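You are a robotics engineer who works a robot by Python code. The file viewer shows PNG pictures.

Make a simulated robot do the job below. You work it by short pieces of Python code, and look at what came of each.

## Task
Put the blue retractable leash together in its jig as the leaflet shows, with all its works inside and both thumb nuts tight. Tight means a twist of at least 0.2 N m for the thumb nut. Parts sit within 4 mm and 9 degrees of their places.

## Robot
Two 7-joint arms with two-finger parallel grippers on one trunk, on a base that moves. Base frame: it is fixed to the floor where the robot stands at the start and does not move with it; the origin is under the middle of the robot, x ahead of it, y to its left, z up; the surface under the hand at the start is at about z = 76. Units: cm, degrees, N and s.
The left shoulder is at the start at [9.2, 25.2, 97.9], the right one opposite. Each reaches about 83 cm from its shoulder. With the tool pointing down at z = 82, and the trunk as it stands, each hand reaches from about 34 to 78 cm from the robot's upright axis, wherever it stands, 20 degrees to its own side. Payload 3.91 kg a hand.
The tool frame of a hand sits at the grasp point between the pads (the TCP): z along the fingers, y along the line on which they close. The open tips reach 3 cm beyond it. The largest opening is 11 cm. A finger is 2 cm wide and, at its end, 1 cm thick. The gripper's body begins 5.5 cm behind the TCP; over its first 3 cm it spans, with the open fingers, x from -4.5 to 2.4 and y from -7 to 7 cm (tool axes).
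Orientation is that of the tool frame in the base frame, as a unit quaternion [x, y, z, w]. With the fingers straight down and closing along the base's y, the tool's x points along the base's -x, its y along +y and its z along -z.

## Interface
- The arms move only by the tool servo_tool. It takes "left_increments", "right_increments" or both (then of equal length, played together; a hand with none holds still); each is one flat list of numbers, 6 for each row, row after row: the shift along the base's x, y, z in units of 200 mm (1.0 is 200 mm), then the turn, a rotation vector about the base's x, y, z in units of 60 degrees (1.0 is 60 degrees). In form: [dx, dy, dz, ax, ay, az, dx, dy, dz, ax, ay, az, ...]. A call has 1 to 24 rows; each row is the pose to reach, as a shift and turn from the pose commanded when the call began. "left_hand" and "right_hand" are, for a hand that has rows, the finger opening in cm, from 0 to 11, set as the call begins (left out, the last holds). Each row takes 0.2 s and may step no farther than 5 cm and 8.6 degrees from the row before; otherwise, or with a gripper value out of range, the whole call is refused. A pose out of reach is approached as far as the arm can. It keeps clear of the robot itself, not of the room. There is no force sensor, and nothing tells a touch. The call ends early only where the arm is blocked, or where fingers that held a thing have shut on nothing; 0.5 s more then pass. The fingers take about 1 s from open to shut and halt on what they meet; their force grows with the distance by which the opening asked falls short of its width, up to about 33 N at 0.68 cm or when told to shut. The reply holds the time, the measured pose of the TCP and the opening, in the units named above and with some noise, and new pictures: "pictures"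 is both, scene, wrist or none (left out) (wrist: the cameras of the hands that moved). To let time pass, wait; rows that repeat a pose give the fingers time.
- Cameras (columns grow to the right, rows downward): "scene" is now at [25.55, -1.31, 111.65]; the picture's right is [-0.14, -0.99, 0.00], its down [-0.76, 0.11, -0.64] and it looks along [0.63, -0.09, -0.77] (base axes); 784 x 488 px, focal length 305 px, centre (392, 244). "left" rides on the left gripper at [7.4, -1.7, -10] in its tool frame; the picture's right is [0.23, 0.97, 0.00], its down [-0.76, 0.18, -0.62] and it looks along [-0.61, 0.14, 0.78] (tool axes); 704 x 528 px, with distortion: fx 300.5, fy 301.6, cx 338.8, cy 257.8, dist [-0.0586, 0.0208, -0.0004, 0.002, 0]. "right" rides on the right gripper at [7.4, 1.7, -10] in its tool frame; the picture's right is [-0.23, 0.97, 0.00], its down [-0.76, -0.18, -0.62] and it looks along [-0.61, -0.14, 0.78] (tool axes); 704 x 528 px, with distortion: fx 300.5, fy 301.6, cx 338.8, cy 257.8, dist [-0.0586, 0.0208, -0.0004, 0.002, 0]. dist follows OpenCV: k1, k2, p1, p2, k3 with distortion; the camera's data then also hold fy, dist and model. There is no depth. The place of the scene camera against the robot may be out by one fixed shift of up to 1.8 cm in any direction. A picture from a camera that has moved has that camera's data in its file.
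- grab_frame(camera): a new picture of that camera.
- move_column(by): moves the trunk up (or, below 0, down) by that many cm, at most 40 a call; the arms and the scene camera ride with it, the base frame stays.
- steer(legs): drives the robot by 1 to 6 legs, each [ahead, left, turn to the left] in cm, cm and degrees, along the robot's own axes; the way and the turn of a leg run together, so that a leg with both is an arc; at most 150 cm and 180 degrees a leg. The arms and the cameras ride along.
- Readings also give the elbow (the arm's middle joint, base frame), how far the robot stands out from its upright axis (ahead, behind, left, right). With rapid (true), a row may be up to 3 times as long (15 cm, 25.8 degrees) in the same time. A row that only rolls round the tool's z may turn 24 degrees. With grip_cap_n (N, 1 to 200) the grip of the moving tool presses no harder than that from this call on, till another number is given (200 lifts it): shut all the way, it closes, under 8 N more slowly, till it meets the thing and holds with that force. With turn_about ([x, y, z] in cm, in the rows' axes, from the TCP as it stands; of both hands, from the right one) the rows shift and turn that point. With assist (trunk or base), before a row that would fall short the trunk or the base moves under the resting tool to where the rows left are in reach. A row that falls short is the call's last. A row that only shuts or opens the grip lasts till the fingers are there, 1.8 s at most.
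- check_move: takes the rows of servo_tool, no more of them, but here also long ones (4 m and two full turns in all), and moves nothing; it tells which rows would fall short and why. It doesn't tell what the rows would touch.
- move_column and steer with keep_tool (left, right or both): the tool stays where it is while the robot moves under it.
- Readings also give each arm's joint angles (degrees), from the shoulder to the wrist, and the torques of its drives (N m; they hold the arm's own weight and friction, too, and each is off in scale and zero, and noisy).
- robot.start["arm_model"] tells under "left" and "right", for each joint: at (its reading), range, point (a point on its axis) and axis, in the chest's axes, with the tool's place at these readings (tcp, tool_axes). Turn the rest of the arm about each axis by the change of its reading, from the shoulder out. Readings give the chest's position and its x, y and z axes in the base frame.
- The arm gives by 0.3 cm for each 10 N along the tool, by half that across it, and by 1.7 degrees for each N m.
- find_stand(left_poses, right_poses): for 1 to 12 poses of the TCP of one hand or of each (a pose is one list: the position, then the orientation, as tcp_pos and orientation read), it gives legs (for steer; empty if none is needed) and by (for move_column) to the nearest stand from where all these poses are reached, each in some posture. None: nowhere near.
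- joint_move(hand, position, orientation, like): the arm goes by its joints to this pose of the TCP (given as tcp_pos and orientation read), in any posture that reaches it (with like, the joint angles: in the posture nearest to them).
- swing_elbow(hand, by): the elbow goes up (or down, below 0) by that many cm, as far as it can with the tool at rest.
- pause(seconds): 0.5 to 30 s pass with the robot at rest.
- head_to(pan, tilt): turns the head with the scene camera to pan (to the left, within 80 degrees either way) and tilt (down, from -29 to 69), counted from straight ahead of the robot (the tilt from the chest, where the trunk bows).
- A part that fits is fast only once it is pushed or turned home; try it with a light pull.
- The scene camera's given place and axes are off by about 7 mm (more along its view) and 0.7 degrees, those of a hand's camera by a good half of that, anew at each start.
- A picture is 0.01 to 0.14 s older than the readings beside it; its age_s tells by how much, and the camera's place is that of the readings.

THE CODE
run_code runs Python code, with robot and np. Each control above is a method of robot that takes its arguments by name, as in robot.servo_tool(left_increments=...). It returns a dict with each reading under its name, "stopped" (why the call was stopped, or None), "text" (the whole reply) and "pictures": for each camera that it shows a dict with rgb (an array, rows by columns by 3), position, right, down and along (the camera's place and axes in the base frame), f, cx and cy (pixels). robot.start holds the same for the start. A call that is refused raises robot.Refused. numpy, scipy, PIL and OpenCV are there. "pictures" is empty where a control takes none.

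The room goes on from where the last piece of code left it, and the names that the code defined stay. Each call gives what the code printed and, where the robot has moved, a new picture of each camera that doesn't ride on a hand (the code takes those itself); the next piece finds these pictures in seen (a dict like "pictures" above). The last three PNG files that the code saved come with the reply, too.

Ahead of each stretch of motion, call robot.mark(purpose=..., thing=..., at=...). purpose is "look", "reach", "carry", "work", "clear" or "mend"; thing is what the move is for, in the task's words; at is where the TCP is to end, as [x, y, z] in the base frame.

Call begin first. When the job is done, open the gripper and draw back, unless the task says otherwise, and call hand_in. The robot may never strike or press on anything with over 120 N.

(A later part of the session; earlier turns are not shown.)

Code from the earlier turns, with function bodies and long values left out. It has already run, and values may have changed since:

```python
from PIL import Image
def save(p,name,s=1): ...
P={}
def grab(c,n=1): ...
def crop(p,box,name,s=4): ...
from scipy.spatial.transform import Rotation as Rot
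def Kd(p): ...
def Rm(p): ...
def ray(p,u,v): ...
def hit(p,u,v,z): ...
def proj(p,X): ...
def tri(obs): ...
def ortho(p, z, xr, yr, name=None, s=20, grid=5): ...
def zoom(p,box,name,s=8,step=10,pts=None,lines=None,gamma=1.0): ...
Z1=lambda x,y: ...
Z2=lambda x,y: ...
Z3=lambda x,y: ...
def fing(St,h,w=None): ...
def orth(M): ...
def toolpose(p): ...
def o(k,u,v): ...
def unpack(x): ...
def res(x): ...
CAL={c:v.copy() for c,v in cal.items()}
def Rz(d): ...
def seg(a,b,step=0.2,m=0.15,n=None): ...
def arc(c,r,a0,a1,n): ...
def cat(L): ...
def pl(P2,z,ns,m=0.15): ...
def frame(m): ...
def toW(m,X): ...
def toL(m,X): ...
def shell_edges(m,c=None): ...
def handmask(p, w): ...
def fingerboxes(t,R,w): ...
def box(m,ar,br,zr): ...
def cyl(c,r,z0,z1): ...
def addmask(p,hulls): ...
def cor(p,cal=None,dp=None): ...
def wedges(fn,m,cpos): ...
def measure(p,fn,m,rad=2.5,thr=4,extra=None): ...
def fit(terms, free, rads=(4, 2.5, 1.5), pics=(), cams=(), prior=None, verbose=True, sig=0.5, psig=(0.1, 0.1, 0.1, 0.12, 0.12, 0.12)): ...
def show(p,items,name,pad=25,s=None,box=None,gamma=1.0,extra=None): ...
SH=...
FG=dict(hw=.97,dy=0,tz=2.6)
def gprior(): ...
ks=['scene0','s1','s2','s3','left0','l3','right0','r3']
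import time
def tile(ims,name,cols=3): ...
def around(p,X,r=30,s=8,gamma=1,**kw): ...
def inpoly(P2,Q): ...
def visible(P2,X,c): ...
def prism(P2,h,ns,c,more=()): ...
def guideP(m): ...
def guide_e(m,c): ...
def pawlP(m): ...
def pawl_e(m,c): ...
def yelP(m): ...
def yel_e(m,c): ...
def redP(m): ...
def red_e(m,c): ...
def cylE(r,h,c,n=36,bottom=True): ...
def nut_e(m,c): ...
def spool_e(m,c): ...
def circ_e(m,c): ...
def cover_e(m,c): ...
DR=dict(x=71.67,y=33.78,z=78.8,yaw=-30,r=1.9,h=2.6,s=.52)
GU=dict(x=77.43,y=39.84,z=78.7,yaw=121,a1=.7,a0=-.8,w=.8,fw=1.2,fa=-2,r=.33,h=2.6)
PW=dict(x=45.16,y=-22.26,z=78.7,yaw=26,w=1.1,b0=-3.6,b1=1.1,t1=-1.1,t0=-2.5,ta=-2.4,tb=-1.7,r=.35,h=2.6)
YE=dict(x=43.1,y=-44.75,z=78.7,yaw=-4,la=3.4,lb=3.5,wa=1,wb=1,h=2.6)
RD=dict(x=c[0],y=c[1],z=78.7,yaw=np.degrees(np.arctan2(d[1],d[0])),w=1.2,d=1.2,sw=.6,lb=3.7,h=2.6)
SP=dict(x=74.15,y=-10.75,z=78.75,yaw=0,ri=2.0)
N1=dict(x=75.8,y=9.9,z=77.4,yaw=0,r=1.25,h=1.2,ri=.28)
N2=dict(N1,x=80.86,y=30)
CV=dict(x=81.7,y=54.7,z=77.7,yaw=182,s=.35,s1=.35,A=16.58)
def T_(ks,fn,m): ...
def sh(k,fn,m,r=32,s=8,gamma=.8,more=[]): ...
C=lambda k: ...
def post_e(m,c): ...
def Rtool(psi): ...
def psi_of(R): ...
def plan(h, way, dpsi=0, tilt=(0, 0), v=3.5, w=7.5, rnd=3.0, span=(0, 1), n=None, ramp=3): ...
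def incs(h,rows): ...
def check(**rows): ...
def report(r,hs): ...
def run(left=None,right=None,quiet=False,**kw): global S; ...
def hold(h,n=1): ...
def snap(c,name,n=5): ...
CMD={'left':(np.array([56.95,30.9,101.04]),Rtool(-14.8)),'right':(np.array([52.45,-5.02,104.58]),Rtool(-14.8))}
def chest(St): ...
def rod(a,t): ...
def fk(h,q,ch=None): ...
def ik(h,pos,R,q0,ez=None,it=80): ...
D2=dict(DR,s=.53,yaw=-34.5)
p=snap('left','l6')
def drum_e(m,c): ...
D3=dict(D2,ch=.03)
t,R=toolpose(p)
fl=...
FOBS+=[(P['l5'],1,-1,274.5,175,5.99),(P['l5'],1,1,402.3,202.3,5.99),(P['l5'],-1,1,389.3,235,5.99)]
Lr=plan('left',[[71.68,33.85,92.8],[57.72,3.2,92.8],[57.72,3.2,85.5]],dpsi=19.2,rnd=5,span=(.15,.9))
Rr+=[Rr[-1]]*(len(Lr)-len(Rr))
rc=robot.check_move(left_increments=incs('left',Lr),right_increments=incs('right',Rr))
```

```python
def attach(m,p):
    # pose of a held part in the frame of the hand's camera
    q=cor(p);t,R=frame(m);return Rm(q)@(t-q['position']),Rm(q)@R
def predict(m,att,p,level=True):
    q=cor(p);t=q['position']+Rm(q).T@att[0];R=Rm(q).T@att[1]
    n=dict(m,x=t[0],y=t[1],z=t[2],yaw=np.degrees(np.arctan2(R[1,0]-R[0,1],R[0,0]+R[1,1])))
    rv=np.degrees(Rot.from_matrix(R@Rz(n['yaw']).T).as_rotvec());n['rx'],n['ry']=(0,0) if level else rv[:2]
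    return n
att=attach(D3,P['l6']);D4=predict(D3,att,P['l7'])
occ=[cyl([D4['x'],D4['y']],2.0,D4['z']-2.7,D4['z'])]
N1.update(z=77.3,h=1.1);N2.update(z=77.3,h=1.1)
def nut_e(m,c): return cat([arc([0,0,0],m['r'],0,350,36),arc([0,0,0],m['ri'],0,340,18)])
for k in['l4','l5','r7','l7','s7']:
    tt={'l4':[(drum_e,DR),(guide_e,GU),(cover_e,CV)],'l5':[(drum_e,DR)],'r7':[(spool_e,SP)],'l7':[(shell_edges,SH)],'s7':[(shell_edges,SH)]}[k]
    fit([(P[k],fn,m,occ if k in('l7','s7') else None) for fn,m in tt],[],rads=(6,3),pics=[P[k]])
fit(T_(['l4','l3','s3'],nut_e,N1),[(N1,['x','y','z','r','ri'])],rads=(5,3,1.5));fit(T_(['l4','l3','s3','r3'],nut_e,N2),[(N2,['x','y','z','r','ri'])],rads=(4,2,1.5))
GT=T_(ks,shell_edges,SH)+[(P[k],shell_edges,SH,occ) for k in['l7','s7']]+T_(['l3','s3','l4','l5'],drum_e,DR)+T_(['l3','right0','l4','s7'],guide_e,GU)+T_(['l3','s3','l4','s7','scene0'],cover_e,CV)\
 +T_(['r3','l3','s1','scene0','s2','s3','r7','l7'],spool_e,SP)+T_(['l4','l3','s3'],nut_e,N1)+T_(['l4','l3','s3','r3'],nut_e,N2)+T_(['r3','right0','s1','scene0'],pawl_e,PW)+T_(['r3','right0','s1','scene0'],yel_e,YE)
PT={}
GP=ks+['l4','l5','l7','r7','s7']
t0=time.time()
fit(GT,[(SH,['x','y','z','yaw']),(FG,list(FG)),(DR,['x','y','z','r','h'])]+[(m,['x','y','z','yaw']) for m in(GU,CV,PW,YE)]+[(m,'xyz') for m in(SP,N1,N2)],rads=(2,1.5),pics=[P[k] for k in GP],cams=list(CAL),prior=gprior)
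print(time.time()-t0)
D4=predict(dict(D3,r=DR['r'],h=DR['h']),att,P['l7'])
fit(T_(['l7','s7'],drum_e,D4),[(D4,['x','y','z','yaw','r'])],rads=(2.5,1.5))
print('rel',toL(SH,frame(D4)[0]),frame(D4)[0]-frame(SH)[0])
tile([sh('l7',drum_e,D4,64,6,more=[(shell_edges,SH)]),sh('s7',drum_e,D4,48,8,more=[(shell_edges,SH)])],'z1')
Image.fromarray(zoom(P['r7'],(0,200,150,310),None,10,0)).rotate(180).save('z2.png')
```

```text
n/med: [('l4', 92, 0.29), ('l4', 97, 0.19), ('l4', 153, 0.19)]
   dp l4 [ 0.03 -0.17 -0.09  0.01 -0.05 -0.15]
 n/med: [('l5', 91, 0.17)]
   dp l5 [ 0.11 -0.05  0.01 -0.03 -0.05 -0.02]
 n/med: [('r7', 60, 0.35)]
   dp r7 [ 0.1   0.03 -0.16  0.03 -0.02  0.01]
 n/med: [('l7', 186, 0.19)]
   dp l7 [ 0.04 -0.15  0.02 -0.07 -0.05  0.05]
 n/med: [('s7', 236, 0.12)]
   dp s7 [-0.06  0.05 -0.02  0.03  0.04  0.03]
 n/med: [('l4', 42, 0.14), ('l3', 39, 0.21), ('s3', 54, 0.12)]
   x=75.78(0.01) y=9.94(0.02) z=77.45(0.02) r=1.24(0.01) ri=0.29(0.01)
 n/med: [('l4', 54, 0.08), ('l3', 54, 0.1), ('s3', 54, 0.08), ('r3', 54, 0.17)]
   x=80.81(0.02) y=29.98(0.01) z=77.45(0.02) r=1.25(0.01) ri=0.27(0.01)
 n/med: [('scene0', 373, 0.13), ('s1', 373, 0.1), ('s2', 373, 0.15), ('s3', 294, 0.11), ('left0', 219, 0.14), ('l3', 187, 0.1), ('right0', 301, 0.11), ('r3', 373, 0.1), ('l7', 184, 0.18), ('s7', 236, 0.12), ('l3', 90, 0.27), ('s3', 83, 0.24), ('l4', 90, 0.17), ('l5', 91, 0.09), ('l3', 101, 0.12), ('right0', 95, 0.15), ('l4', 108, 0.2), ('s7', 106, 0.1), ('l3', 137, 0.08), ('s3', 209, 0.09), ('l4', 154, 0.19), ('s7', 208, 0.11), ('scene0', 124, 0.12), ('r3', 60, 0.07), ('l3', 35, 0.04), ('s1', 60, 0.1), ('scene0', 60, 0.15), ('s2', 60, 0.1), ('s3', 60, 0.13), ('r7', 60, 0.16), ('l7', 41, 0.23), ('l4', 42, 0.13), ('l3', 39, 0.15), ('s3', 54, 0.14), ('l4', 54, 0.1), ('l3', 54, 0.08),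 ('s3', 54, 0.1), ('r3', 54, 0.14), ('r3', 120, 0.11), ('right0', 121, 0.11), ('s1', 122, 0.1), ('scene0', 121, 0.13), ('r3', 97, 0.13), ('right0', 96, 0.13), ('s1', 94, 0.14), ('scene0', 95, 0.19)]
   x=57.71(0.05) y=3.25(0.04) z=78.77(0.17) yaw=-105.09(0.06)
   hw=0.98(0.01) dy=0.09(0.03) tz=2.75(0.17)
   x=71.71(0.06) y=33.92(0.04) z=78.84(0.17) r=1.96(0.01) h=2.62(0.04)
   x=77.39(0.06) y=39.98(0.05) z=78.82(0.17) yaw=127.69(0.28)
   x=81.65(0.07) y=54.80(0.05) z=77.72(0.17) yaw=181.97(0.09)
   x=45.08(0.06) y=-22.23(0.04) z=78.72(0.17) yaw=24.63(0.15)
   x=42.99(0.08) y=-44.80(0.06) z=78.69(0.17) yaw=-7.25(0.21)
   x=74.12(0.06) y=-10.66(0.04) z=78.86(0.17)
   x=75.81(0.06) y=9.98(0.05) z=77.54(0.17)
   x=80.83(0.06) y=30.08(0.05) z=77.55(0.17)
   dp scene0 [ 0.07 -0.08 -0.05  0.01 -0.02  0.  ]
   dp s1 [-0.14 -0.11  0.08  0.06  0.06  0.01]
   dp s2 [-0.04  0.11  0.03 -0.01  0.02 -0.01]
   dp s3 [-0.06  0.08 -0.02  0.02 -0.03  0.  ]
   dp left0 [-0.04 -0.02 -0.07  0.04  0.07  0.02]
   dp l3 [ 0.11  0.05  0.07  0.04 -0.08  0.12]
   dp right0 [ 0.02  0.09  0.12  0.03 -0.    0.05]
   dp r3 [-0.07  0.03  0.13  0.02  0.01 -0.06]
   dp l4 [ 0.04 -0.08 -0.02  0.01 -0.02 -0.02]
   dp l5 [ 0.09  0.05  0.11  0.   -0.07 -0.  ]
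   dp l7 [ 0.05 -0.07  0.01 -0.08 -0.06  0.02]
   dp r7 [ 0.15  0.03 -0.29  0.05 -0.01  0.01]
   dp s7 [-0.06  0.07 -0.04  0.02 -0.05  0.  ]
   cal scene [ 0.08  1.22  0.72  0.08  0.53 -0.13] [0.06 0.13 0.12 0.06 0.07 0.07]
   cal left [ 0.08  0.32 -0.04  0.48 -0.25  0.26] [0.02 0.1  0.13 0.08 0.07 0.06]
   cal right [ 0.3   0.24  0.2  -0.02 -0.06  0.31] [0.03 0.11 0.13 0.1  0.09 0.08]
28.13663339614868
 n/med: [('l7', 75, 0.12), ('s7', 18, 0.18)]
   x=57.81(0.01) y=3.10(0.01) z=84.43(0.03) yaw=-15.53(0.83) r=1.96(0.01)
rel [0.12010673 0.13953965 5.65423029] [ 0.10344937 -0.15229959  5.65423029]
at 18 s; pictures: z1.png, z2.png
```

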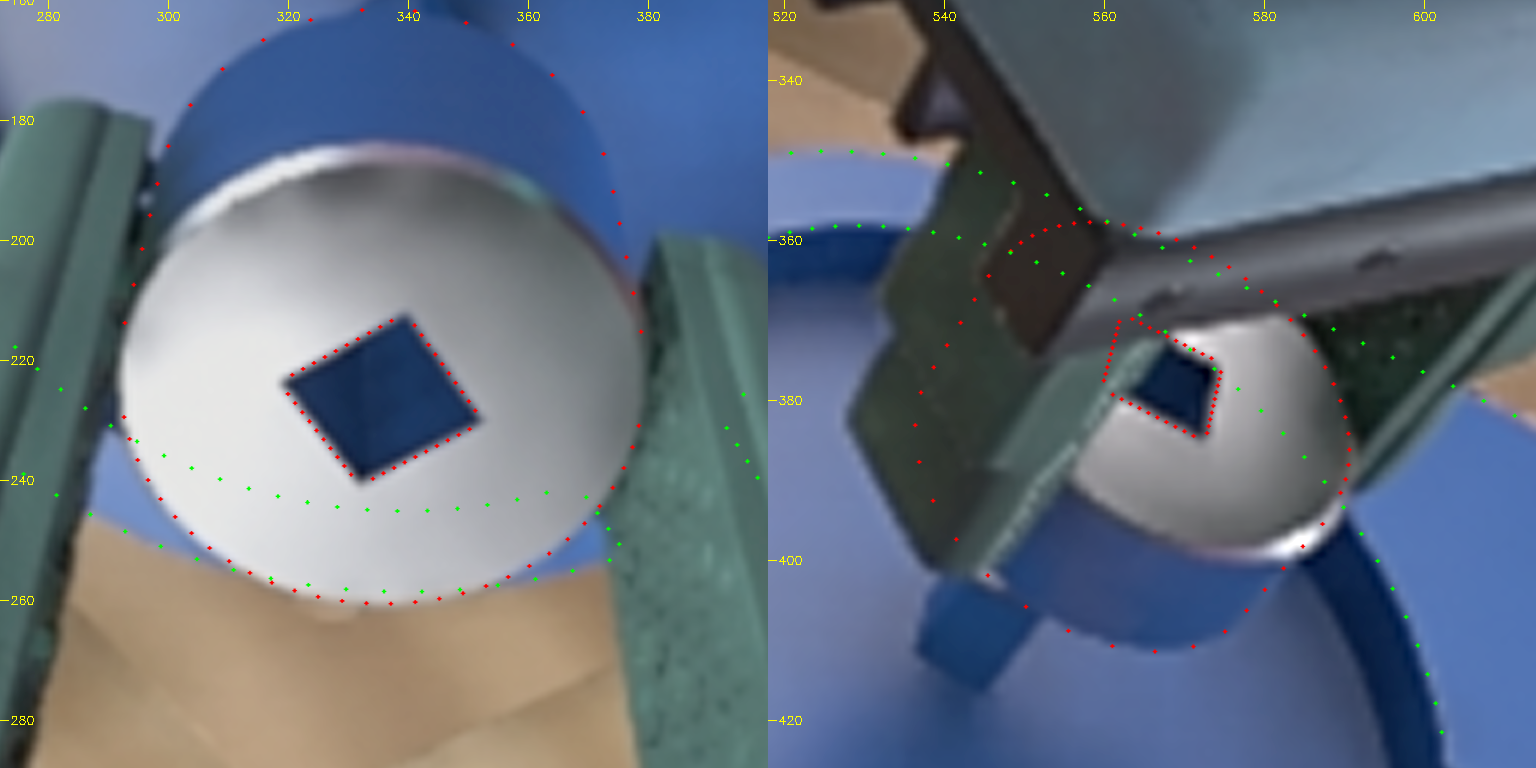

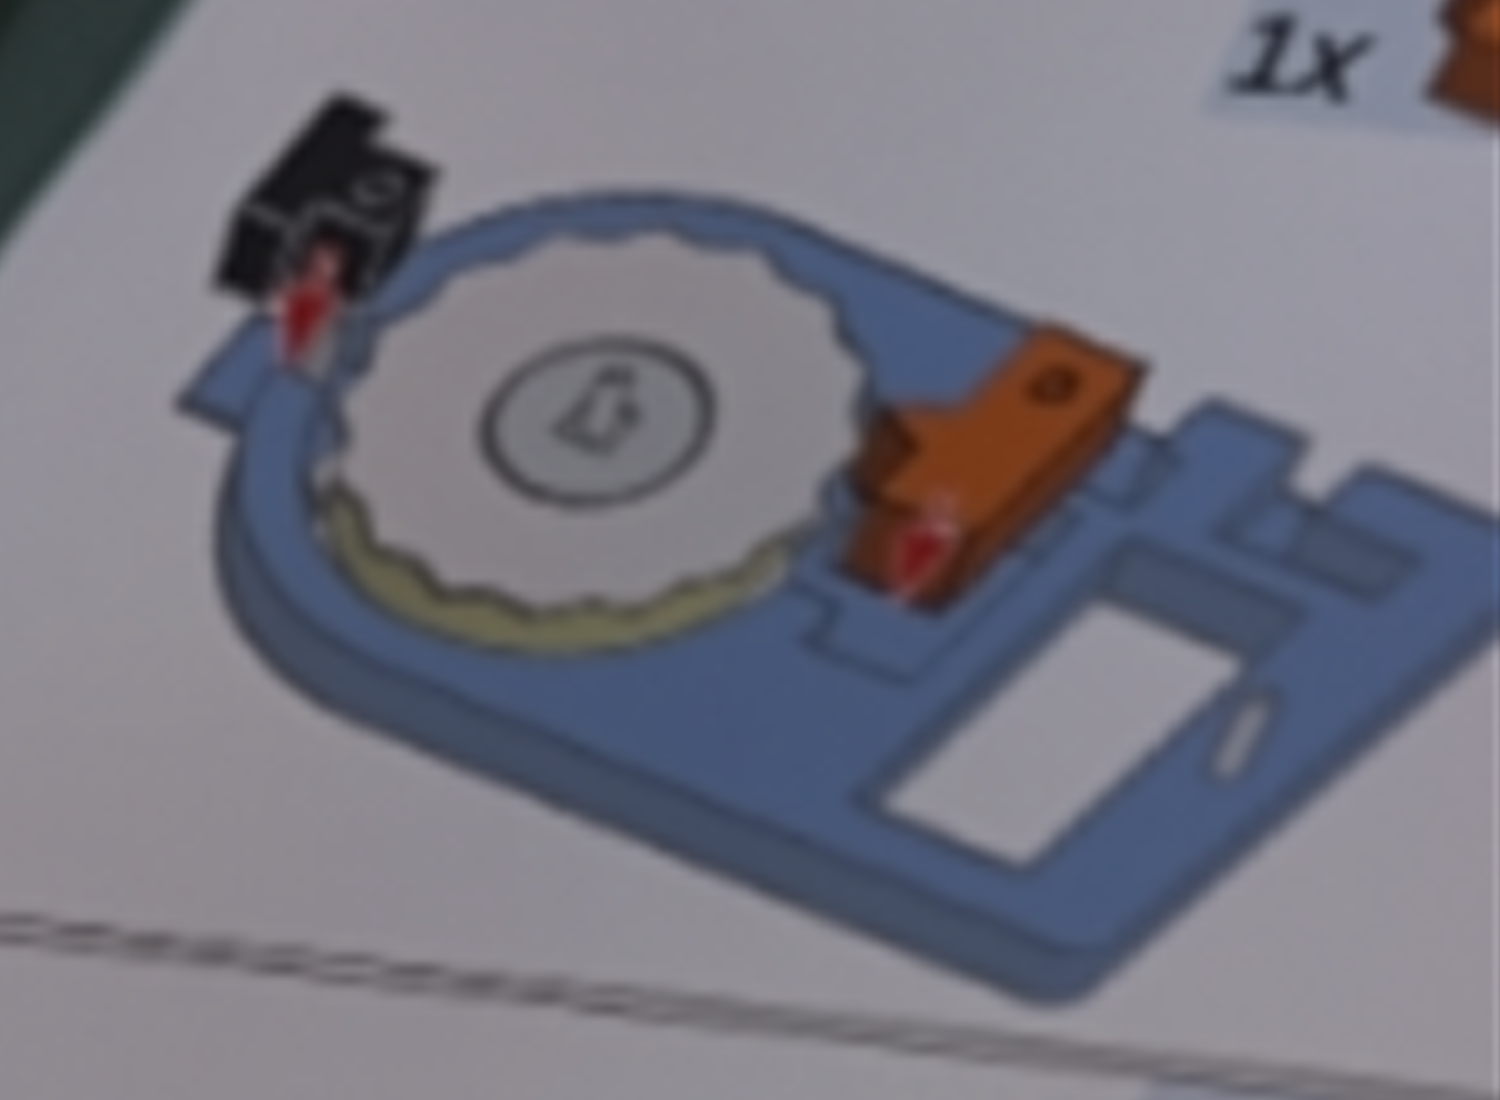

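```python
for k in['s4','s5']: P[k]['dp']=P['s7']['dp'].copy()
RD['z']+=.1;RD['x']-=.08;RD['y']+=.04
def nudge(h,d,dpsi=0,tilt=(0,0),n=3,lead=True,**kw):
    p0,R0=CMD[h];d=np.array(d,float);rows=[]
    for i in range(1,n+1):
        f=i/n;g=min(1,f*2.5) if lead else f;fz=.5*f+.5*(3*f*f-2*f**3)
        rows.append((p0+d*[g,g,fz],Rot.from_rotvec(np.radians([tilt[0]*g,tilt[1]*g,dpsi*g]))*R0))
    return run(**{h:rows},**kw)
CNT=[8];PLACED=[]
def hull(fn,m):
    X=fn(m,np.array([0.1,5,100.]))[0];X2=X.copy();X2[:,2]=-m.get('h',2.6);X=X.copy();X[:,2]=0
    if 'r' in m and fn in(drum_e,nut_e): return cyl([m['x'],m['y']],m['r']+.03,m['z']-m['h'],m['z'])
    return toW(m,np.r_[X,X2])
def locate(h,fn,m,att,keys=('x','y','z','yaw'),other=False,rads=(3,1.5),base=None,prior=None):
    n=CNT[0];CNT[0]+=1
    ps=[snap(h,h[0]+str(n)),snap('scene','s%d'%n)]
    if other: oh='left' if h=='right' else 'right';ps.append(snap(oh,oh[0]+str(n)))
    ps[1]['dp']=LASTS[0].copy()
    for rr in[(7,4),(2.5,1.5)]:
        M=predict(m,att,ps[0]);oc=[hull(fn,M)]+[hull(f,mm) for f,mm in PLACED]
        for p in ps:
            fit([(p,f,mm,oc) for f,mm in (base or [(shell_edges,SH)])],[],rads=rr if p['cam']!='scene' else (2,1.5),pics=[p],verbose=rr[0]<3)
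    M=predict(m,att,ps[0]);print('predicted',(frame(M)[0]).round(3),round(M['yaw'],2))
    fit([(p,fn,M) for p in ps],[(M,list(keys))],rads=rads,prior=(lambda:prior(M)) if prior else None)
    LASTS[0]=ps[1]['dp'].copy()
    t=toolpose(ps[0])[0]+ps[0]['dp'][:3];print('tool seen - cmd',(t-CMD[h][0]).round(2))
    return M,ps
LASTS=[P['s7']['dp'].copy()]
att=attach(D4,P['l7'])
nudge('left',[-.10,.15,-1.9],dpsi=.4)
D5,ps=locate('left',drum_e,D4,att)
print(frame(D5)[0]-frame(SH)[0])
tile([sh(ps[0]['name'],drum_e,D5,128,3,more=[(shell_edges,SH)]),sh(ps[1]['name'],drum_e,D5,48,8,more=[(shell_edges,SH)])],'z1')
```

```text
left cmd [57.62  3.35 83.6 ] 29.6 read-cmd [ 0.04 -0.05 -0.07] [ 0.06 -0.22 -0.05] w 3.94
   q [139.5, 14.6, -95.5, 104.4, -78.8, 84.9, -47.1] tau [17.93, 0.3, 7.64, -1.32, -0.15, -0.05, -0.09] elbow [61.74, 33.57, 104.66]
   t 19.3 stopped None chest [21.25, 12.83, 99.01]
 n/med: [('l8', 196, 0.2)]
   dp l8 [ 0.05 -0.06 -0.01 -0.   -0.    0.05]
 n/med: [('s8', 226, 0.1)]
   dp s8 [-0.03  0.07 -0.    0.03  0.02  0.03]
predicted [57.69   3.333 82.585] -15.0
 n/med: [('l8', 76, 0.19), ('s8', 13, 0.28)]
   x=57.69(0.01) y=3.33(0.01) z=82.59(0.02) yaw=-14.99(0.87)
tool seen - cmd [ 0.06 -0.02 -0.04]
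[-0.02009951  0.07619473  3.82074091]
at 19 s; pictures: scene, z1.png
```

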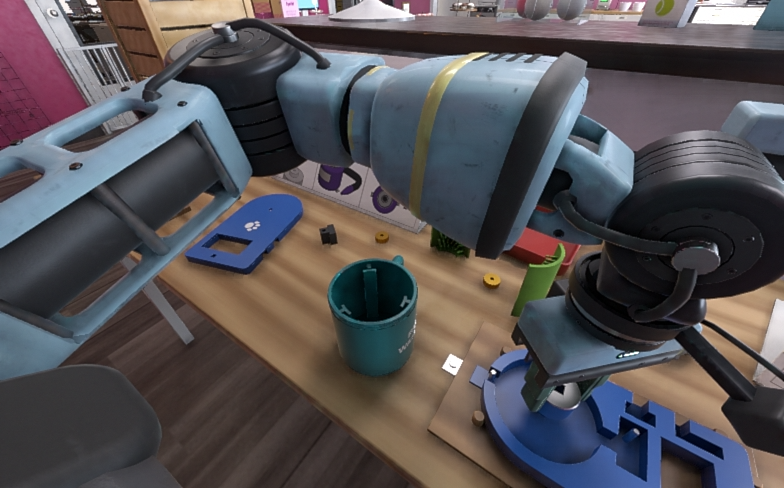

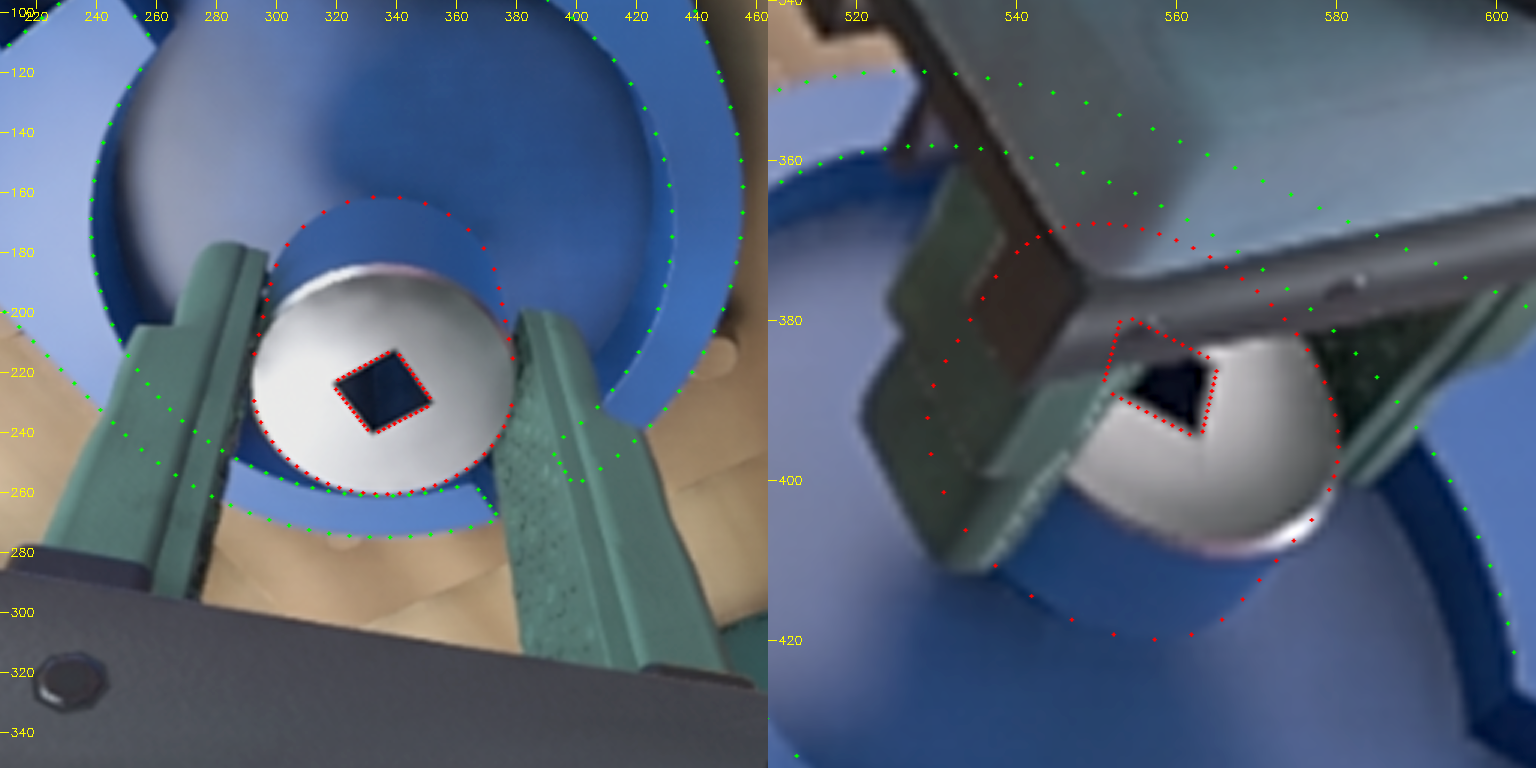

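```python
att=attach(D5,ps[0])
nudge('left',[.015,-.055,-.85],n=4)
D6,ps=locate('left',drum_e,D5,att)
print(frame(D6)[0]-frame(SH)[0])
tile([sh(ps[0]['name'],drum_e,D6,128,3,more=[(shell_edges,SH)]),sh(ps[1]['name'],drum_e,D6,48,8,more=[(shell_edges,SH)])],'z1')
```

```text
left cmd [57.64  3.3  82.75] 29.6 read-cmd [ 0.16 -0.12  0.  ] [ 0.17 -0.19 -0.05] w 3.94
   q [139.3, 14.3, -96.8, 104.3, -79.3, 83.6, -47.1] tau [18.06, 0.65, 7.82, -0.89, -0.09, -0.06, -0.02] elbow [61.62, 33.86, 104.58]
   t 20.4 stopped None chest [21.35, 12.92, 99.11]
 n/med: [('l9', 201, 0.23)]
   dp l9 [ 0.09  0.05  0.06 -0.04 -0.    0.23]
 n/med: [('s9', 218, 0.11)]
   dp s9 [-0.07  0.08  0.    0.    0.02  0.04]
predicted [57.736  3.245 81.752] -14.89
 n/med: [('l9', 75, 0.18), ('s9', 11, 0.3)]
   x=57.73(0.01) y=3.24(0.01) z=81.77(0.02) yaw=-15.02(0.90)
tool seen - cmd [ 0.11 -0.06 -0.03]
[ 0.01846672 -0.01366775  2.99633528]
at 20 s; pictures: scene, z1.png
```

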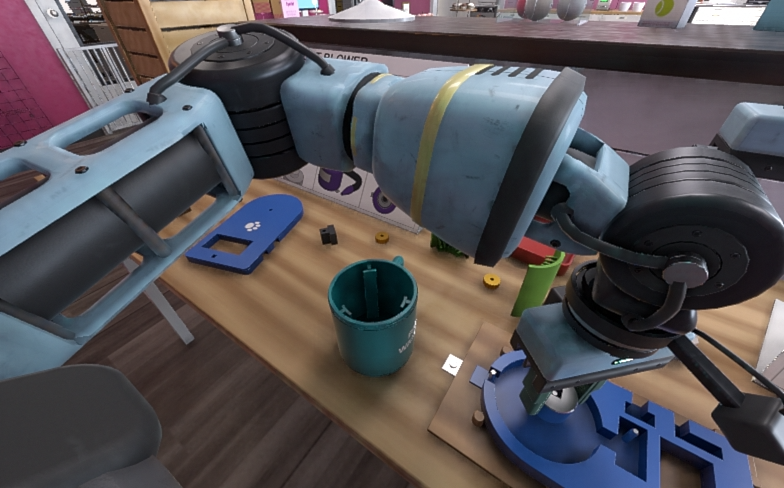

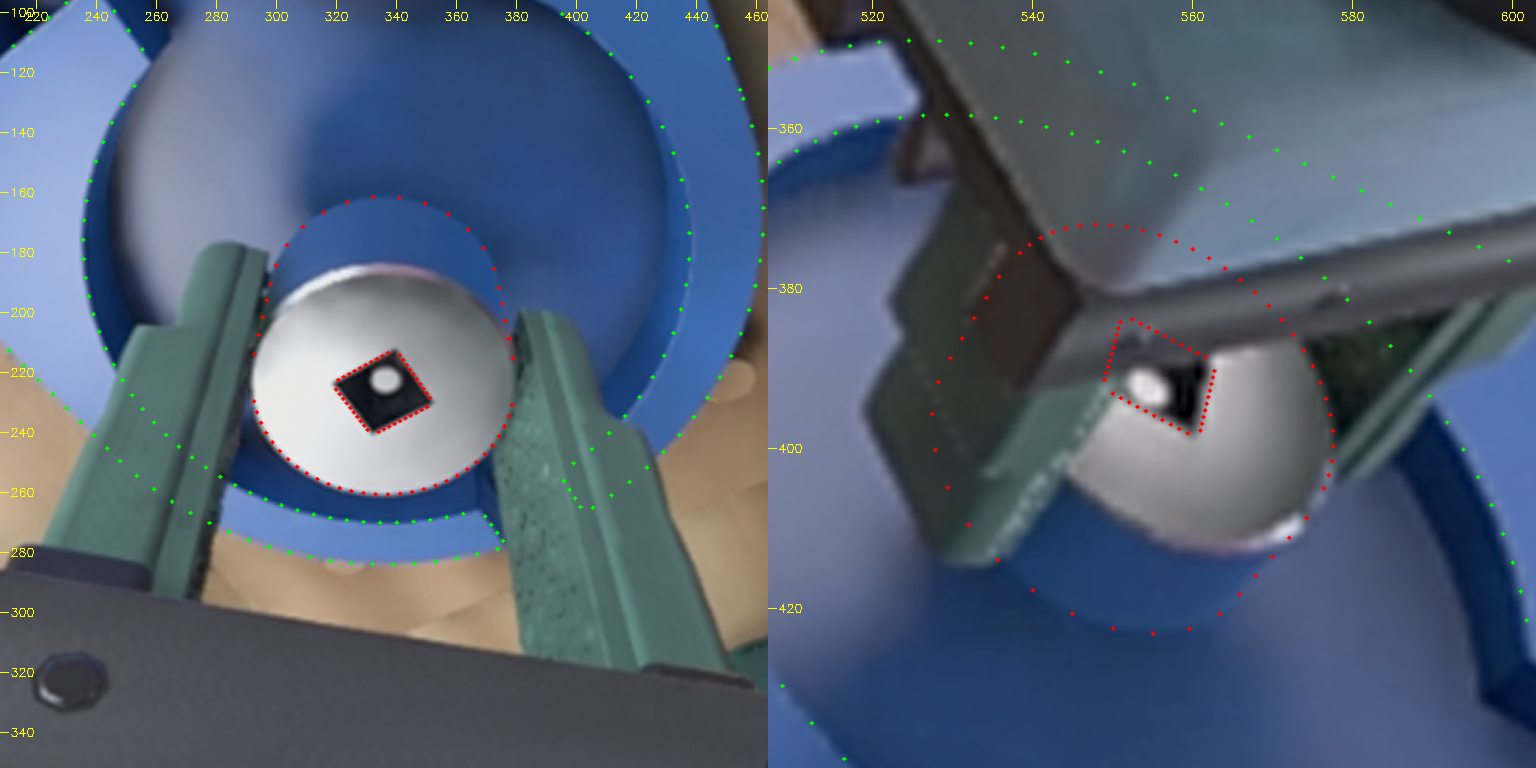

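```python
nudge('left',[0,0,-2.12],n=5)
D7,ps=locate('left',drum_e,D6,att)
print(frame(D7)[0]-frame(SH)[0])
tile([sh(ps[0]['name'],drum_e,D7,128,3,more=[(shell_edges,SH)]),sh(ps[1]['name'],drum_e,D7,48,8,more=[(shell_edges,SH)])],'z1')
ortho(cor(P['r7']),SP['z'],(SP['x']-7,SP['x']+7),(SP['y']-7,SP['y']+7),'z2',60,1)
zoom(P['l7'],(0,120,140,280),'z3',6)
```

```text
left cmd [57.64  3.3  80.63] 29.6 read-cmd [ 0.01 -0.08  0.04] [ 0.17 -0.19 -0.05] w 3.94
   q [137.4, 14.3, -98.2, 104.6, -81.5, 82.2, -46.7] tau [16.13, 0.29, 6.48, -0.84, -0.2, -0.09, -0.07] elbow [62.08, 33.35, 103.4]
   t 21.6 stopped None chest [21.32, 12.92, 99.11]
 n/med: [('l10', 183, 0.26)]
   dp l10 [ 0.07 -0.08  0.04 -0.12  0.01  0.09]
 n/med: [('s10', 191, 0.12)]
   dp s10 [-0.06  0.06  0.    0.03  0.01  0.05]
predicted [57.709  3.276 79.795] -14.93
 n/med: [('l10', 74, 0.19), ('s10', 10, 0.43)]
   x=57.69(0.01) y=3.27(0.01) z=79.83(0.02) yaw=-15.60(0.97)
tool seen - cmd [0.07 0.   0.14]
[-0.02333753  0.01618697  1.05460181]
at 22 s; pictures: scene, z1.png, z2.png, z3.png
```

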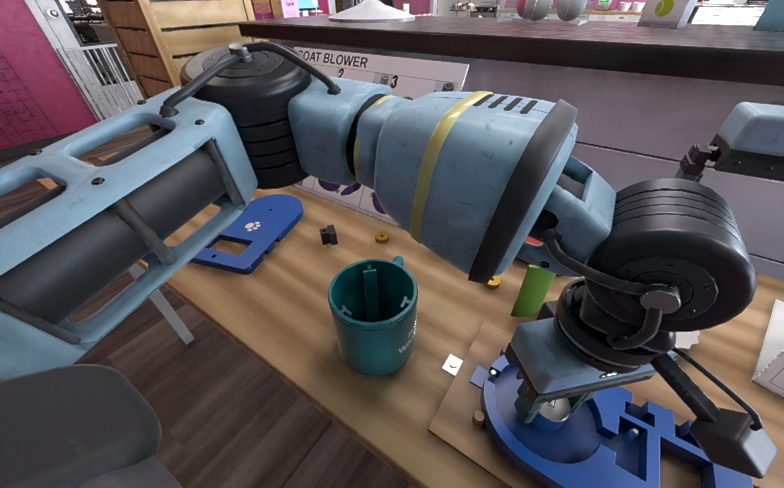

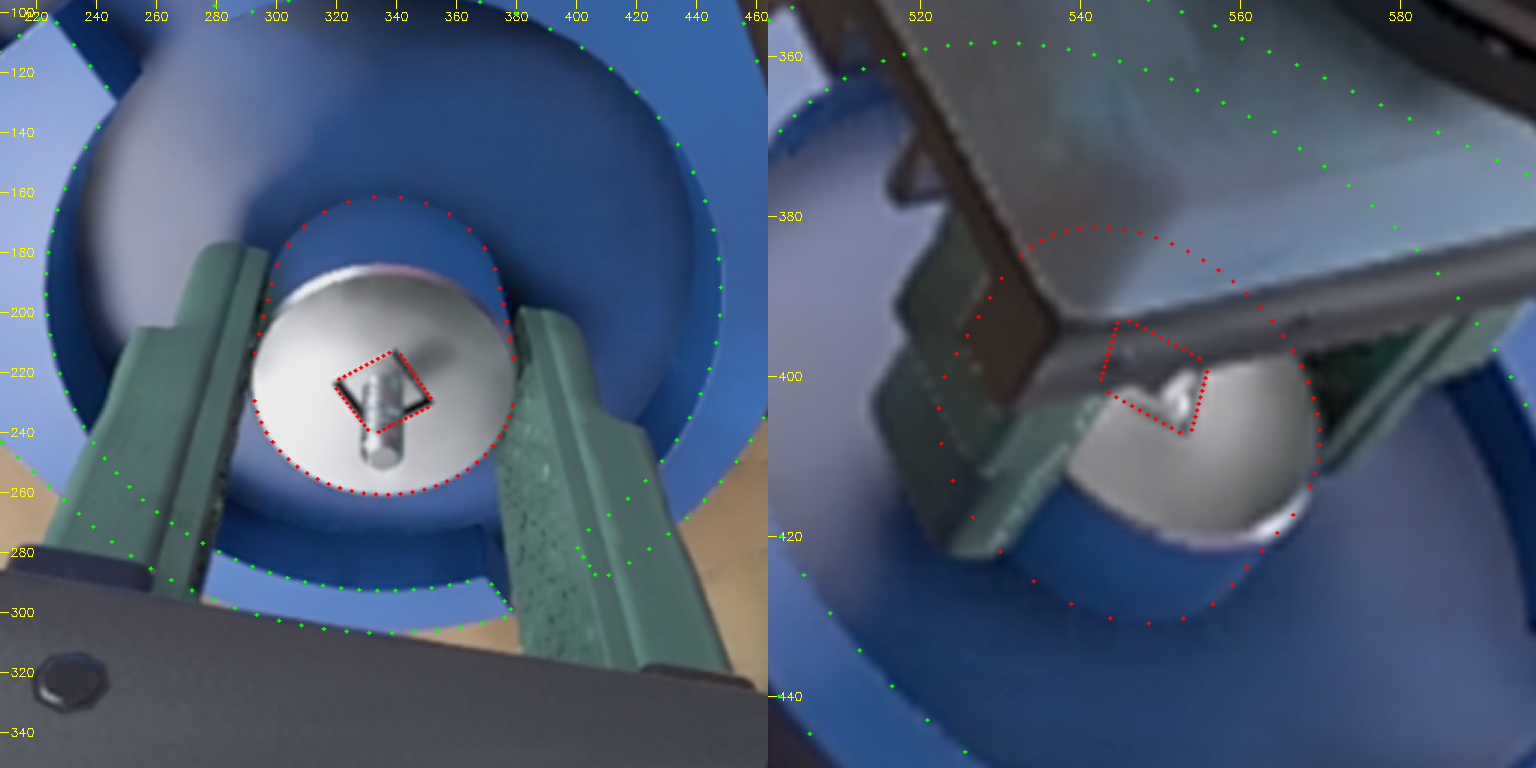

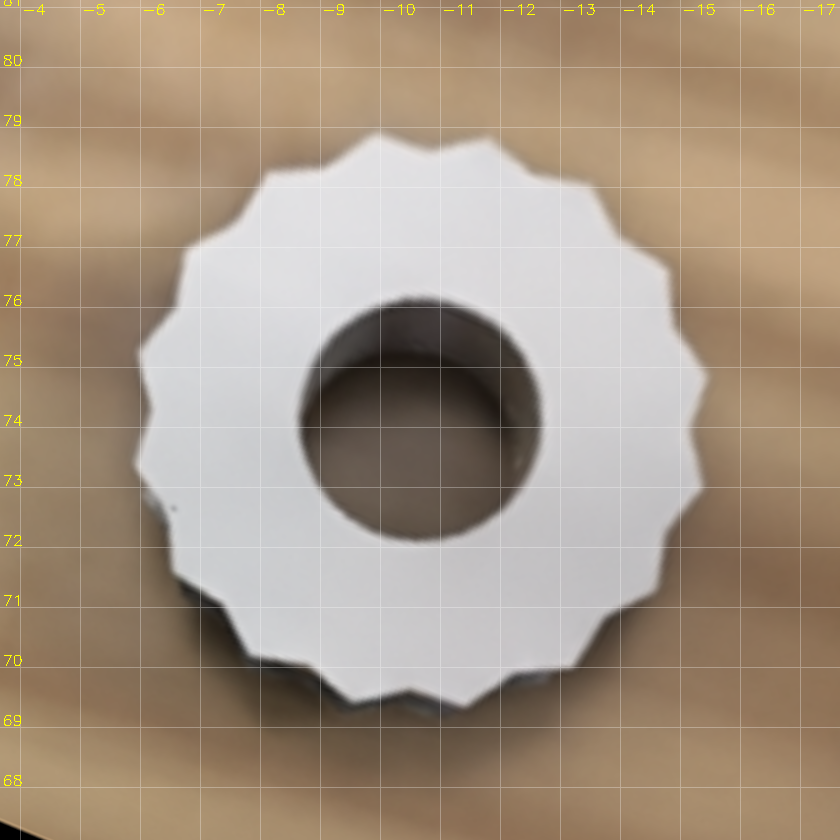

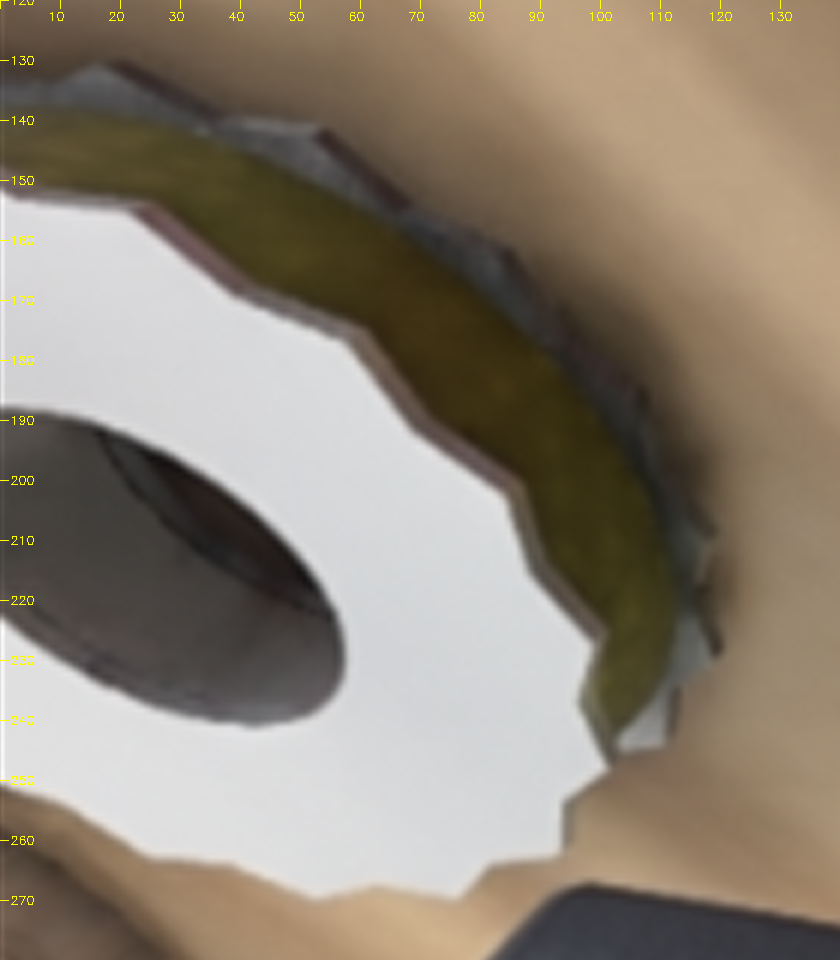

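```python
def spool_e(m,c):
    P2=[((m['rt'] if k%2==0 else m['rv'])*np.cos(k*np.pi/16),(m['rt'] if k%2==0 else m['rv'])*np.sin(k*np.pi/16)) for k in range(32)]
    return cat([arc([0,0,0],m['ri'],0,351,40)]+pl(P2,0,[3]*32,.22))
SP.update(yaw=8.5,rt=4.8,rv=4.5,h=2.6)
fit(T_(['r3','l3','s1','scene0','s2','s3','r7','l7','l10'],spool_e,SP),[(SP,['x','y','z','yaw','ri','rt','rv'])],rads=(2.5,1.5),pics=[P['r7']])
DRP=dict(D7);PLACED.append((drum_e,DRP))
gp=toW(GU,[-1.5,0,0]);print(gp)
Lr=hold('left')+plan('left',[[57.64,3.3,92.5],[gp[0],gp[1],92.5],[gp[0],gp[1],87]],dpsi=127.7-29.6,rnd=[4,5],span=(.17,.95),w=8,v=4)
Rr=plan('right',[[SP['x'],SP['y'],88],[SP['x'],SP['y'],82.3]],dpsi=SP['yaw']-11.25+9.8,n=9)
Rr=hold('right',len(Lr)-len(Rr))+Rr;print(len(Lr))
rc=robot.check_move(left_increments=incs('left',Lr),right_increments=incs('right',Rr));print(rc['text'])
if 'every row' in rc['text']:
    robot.mark(purpose="clear",thing="spring drum",at=[gp[0],gp[1],87])
    r=run(left=Lr,right=Rr,left_hand=5.0)
    for c,n in[('left','l11'),('right','r11'),('scene','s11')]: snap(c,n)
    CNT[0]=12
    show(P['l11'],[(guide_e,GU),(cover_e,CV),(nut_e,N2)],'z1',box=(0,0,704,380),s=2)
    show(P['r11'],[(spool_e,SP)],'z2',box=(0,0,704,380),s=2)
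```

```text
n/med: [('r3', 136, 0.13), ('l3', 76, 0.1), ('s1', 136, 0.14), ('scene0', 136, 0.17), ('s2', 136, 0.12), ('s3', 136, 0.13), ('r7', 136, 0.11), ('l7', 61, 0.2), ('l10', 8, 0.11)]
   x=74.17(0.01) y=-10.68(0.01) z=78.82(0.01) yaw=9.09(0.11) ri=2.02(0.00) rt=4.93(0.01) rv=4.58(0.01)
   dp r7 [ 0.06  0.06  0.09  0.04 -0.05  0.01]
[78.3103692  38.79131455 78.82129969]
21
every row is in reach
left cmd [78.31 38.79 87.  ] 127.7 read-cmd [0.02 0.04 0.04] [-0.05 -0.1  -0.01] w 5.03
   q [147.5, 58.8, -105.3, 89.3, -79.5, 92.5, -8.3] tau [16.55, -4.37, 7.88, -1.01, -0.13, -0.06, -0.08] elbow [54.14, 58.03, 104.19]
right cmd [ 74.17 -10.68  82.3 ] -2.16 read-cmd [-0.21 -0.05 -0.15] [-0.11  0.23 -0.24] w 11.02
   q [130.6, 13.8, -90.6, 62.5, -86.9, 92.2, -143.7] tau [22.98, 1.66, 6.0, -0.38, 0.22, 0.19, 0.15] elbow [47.01, -25.37, 100.22]
   t 26.5 stopped None chest [21.32, 12.92, 99.13]
at 27 s; pictures: scene, z1.png, z2.png
```

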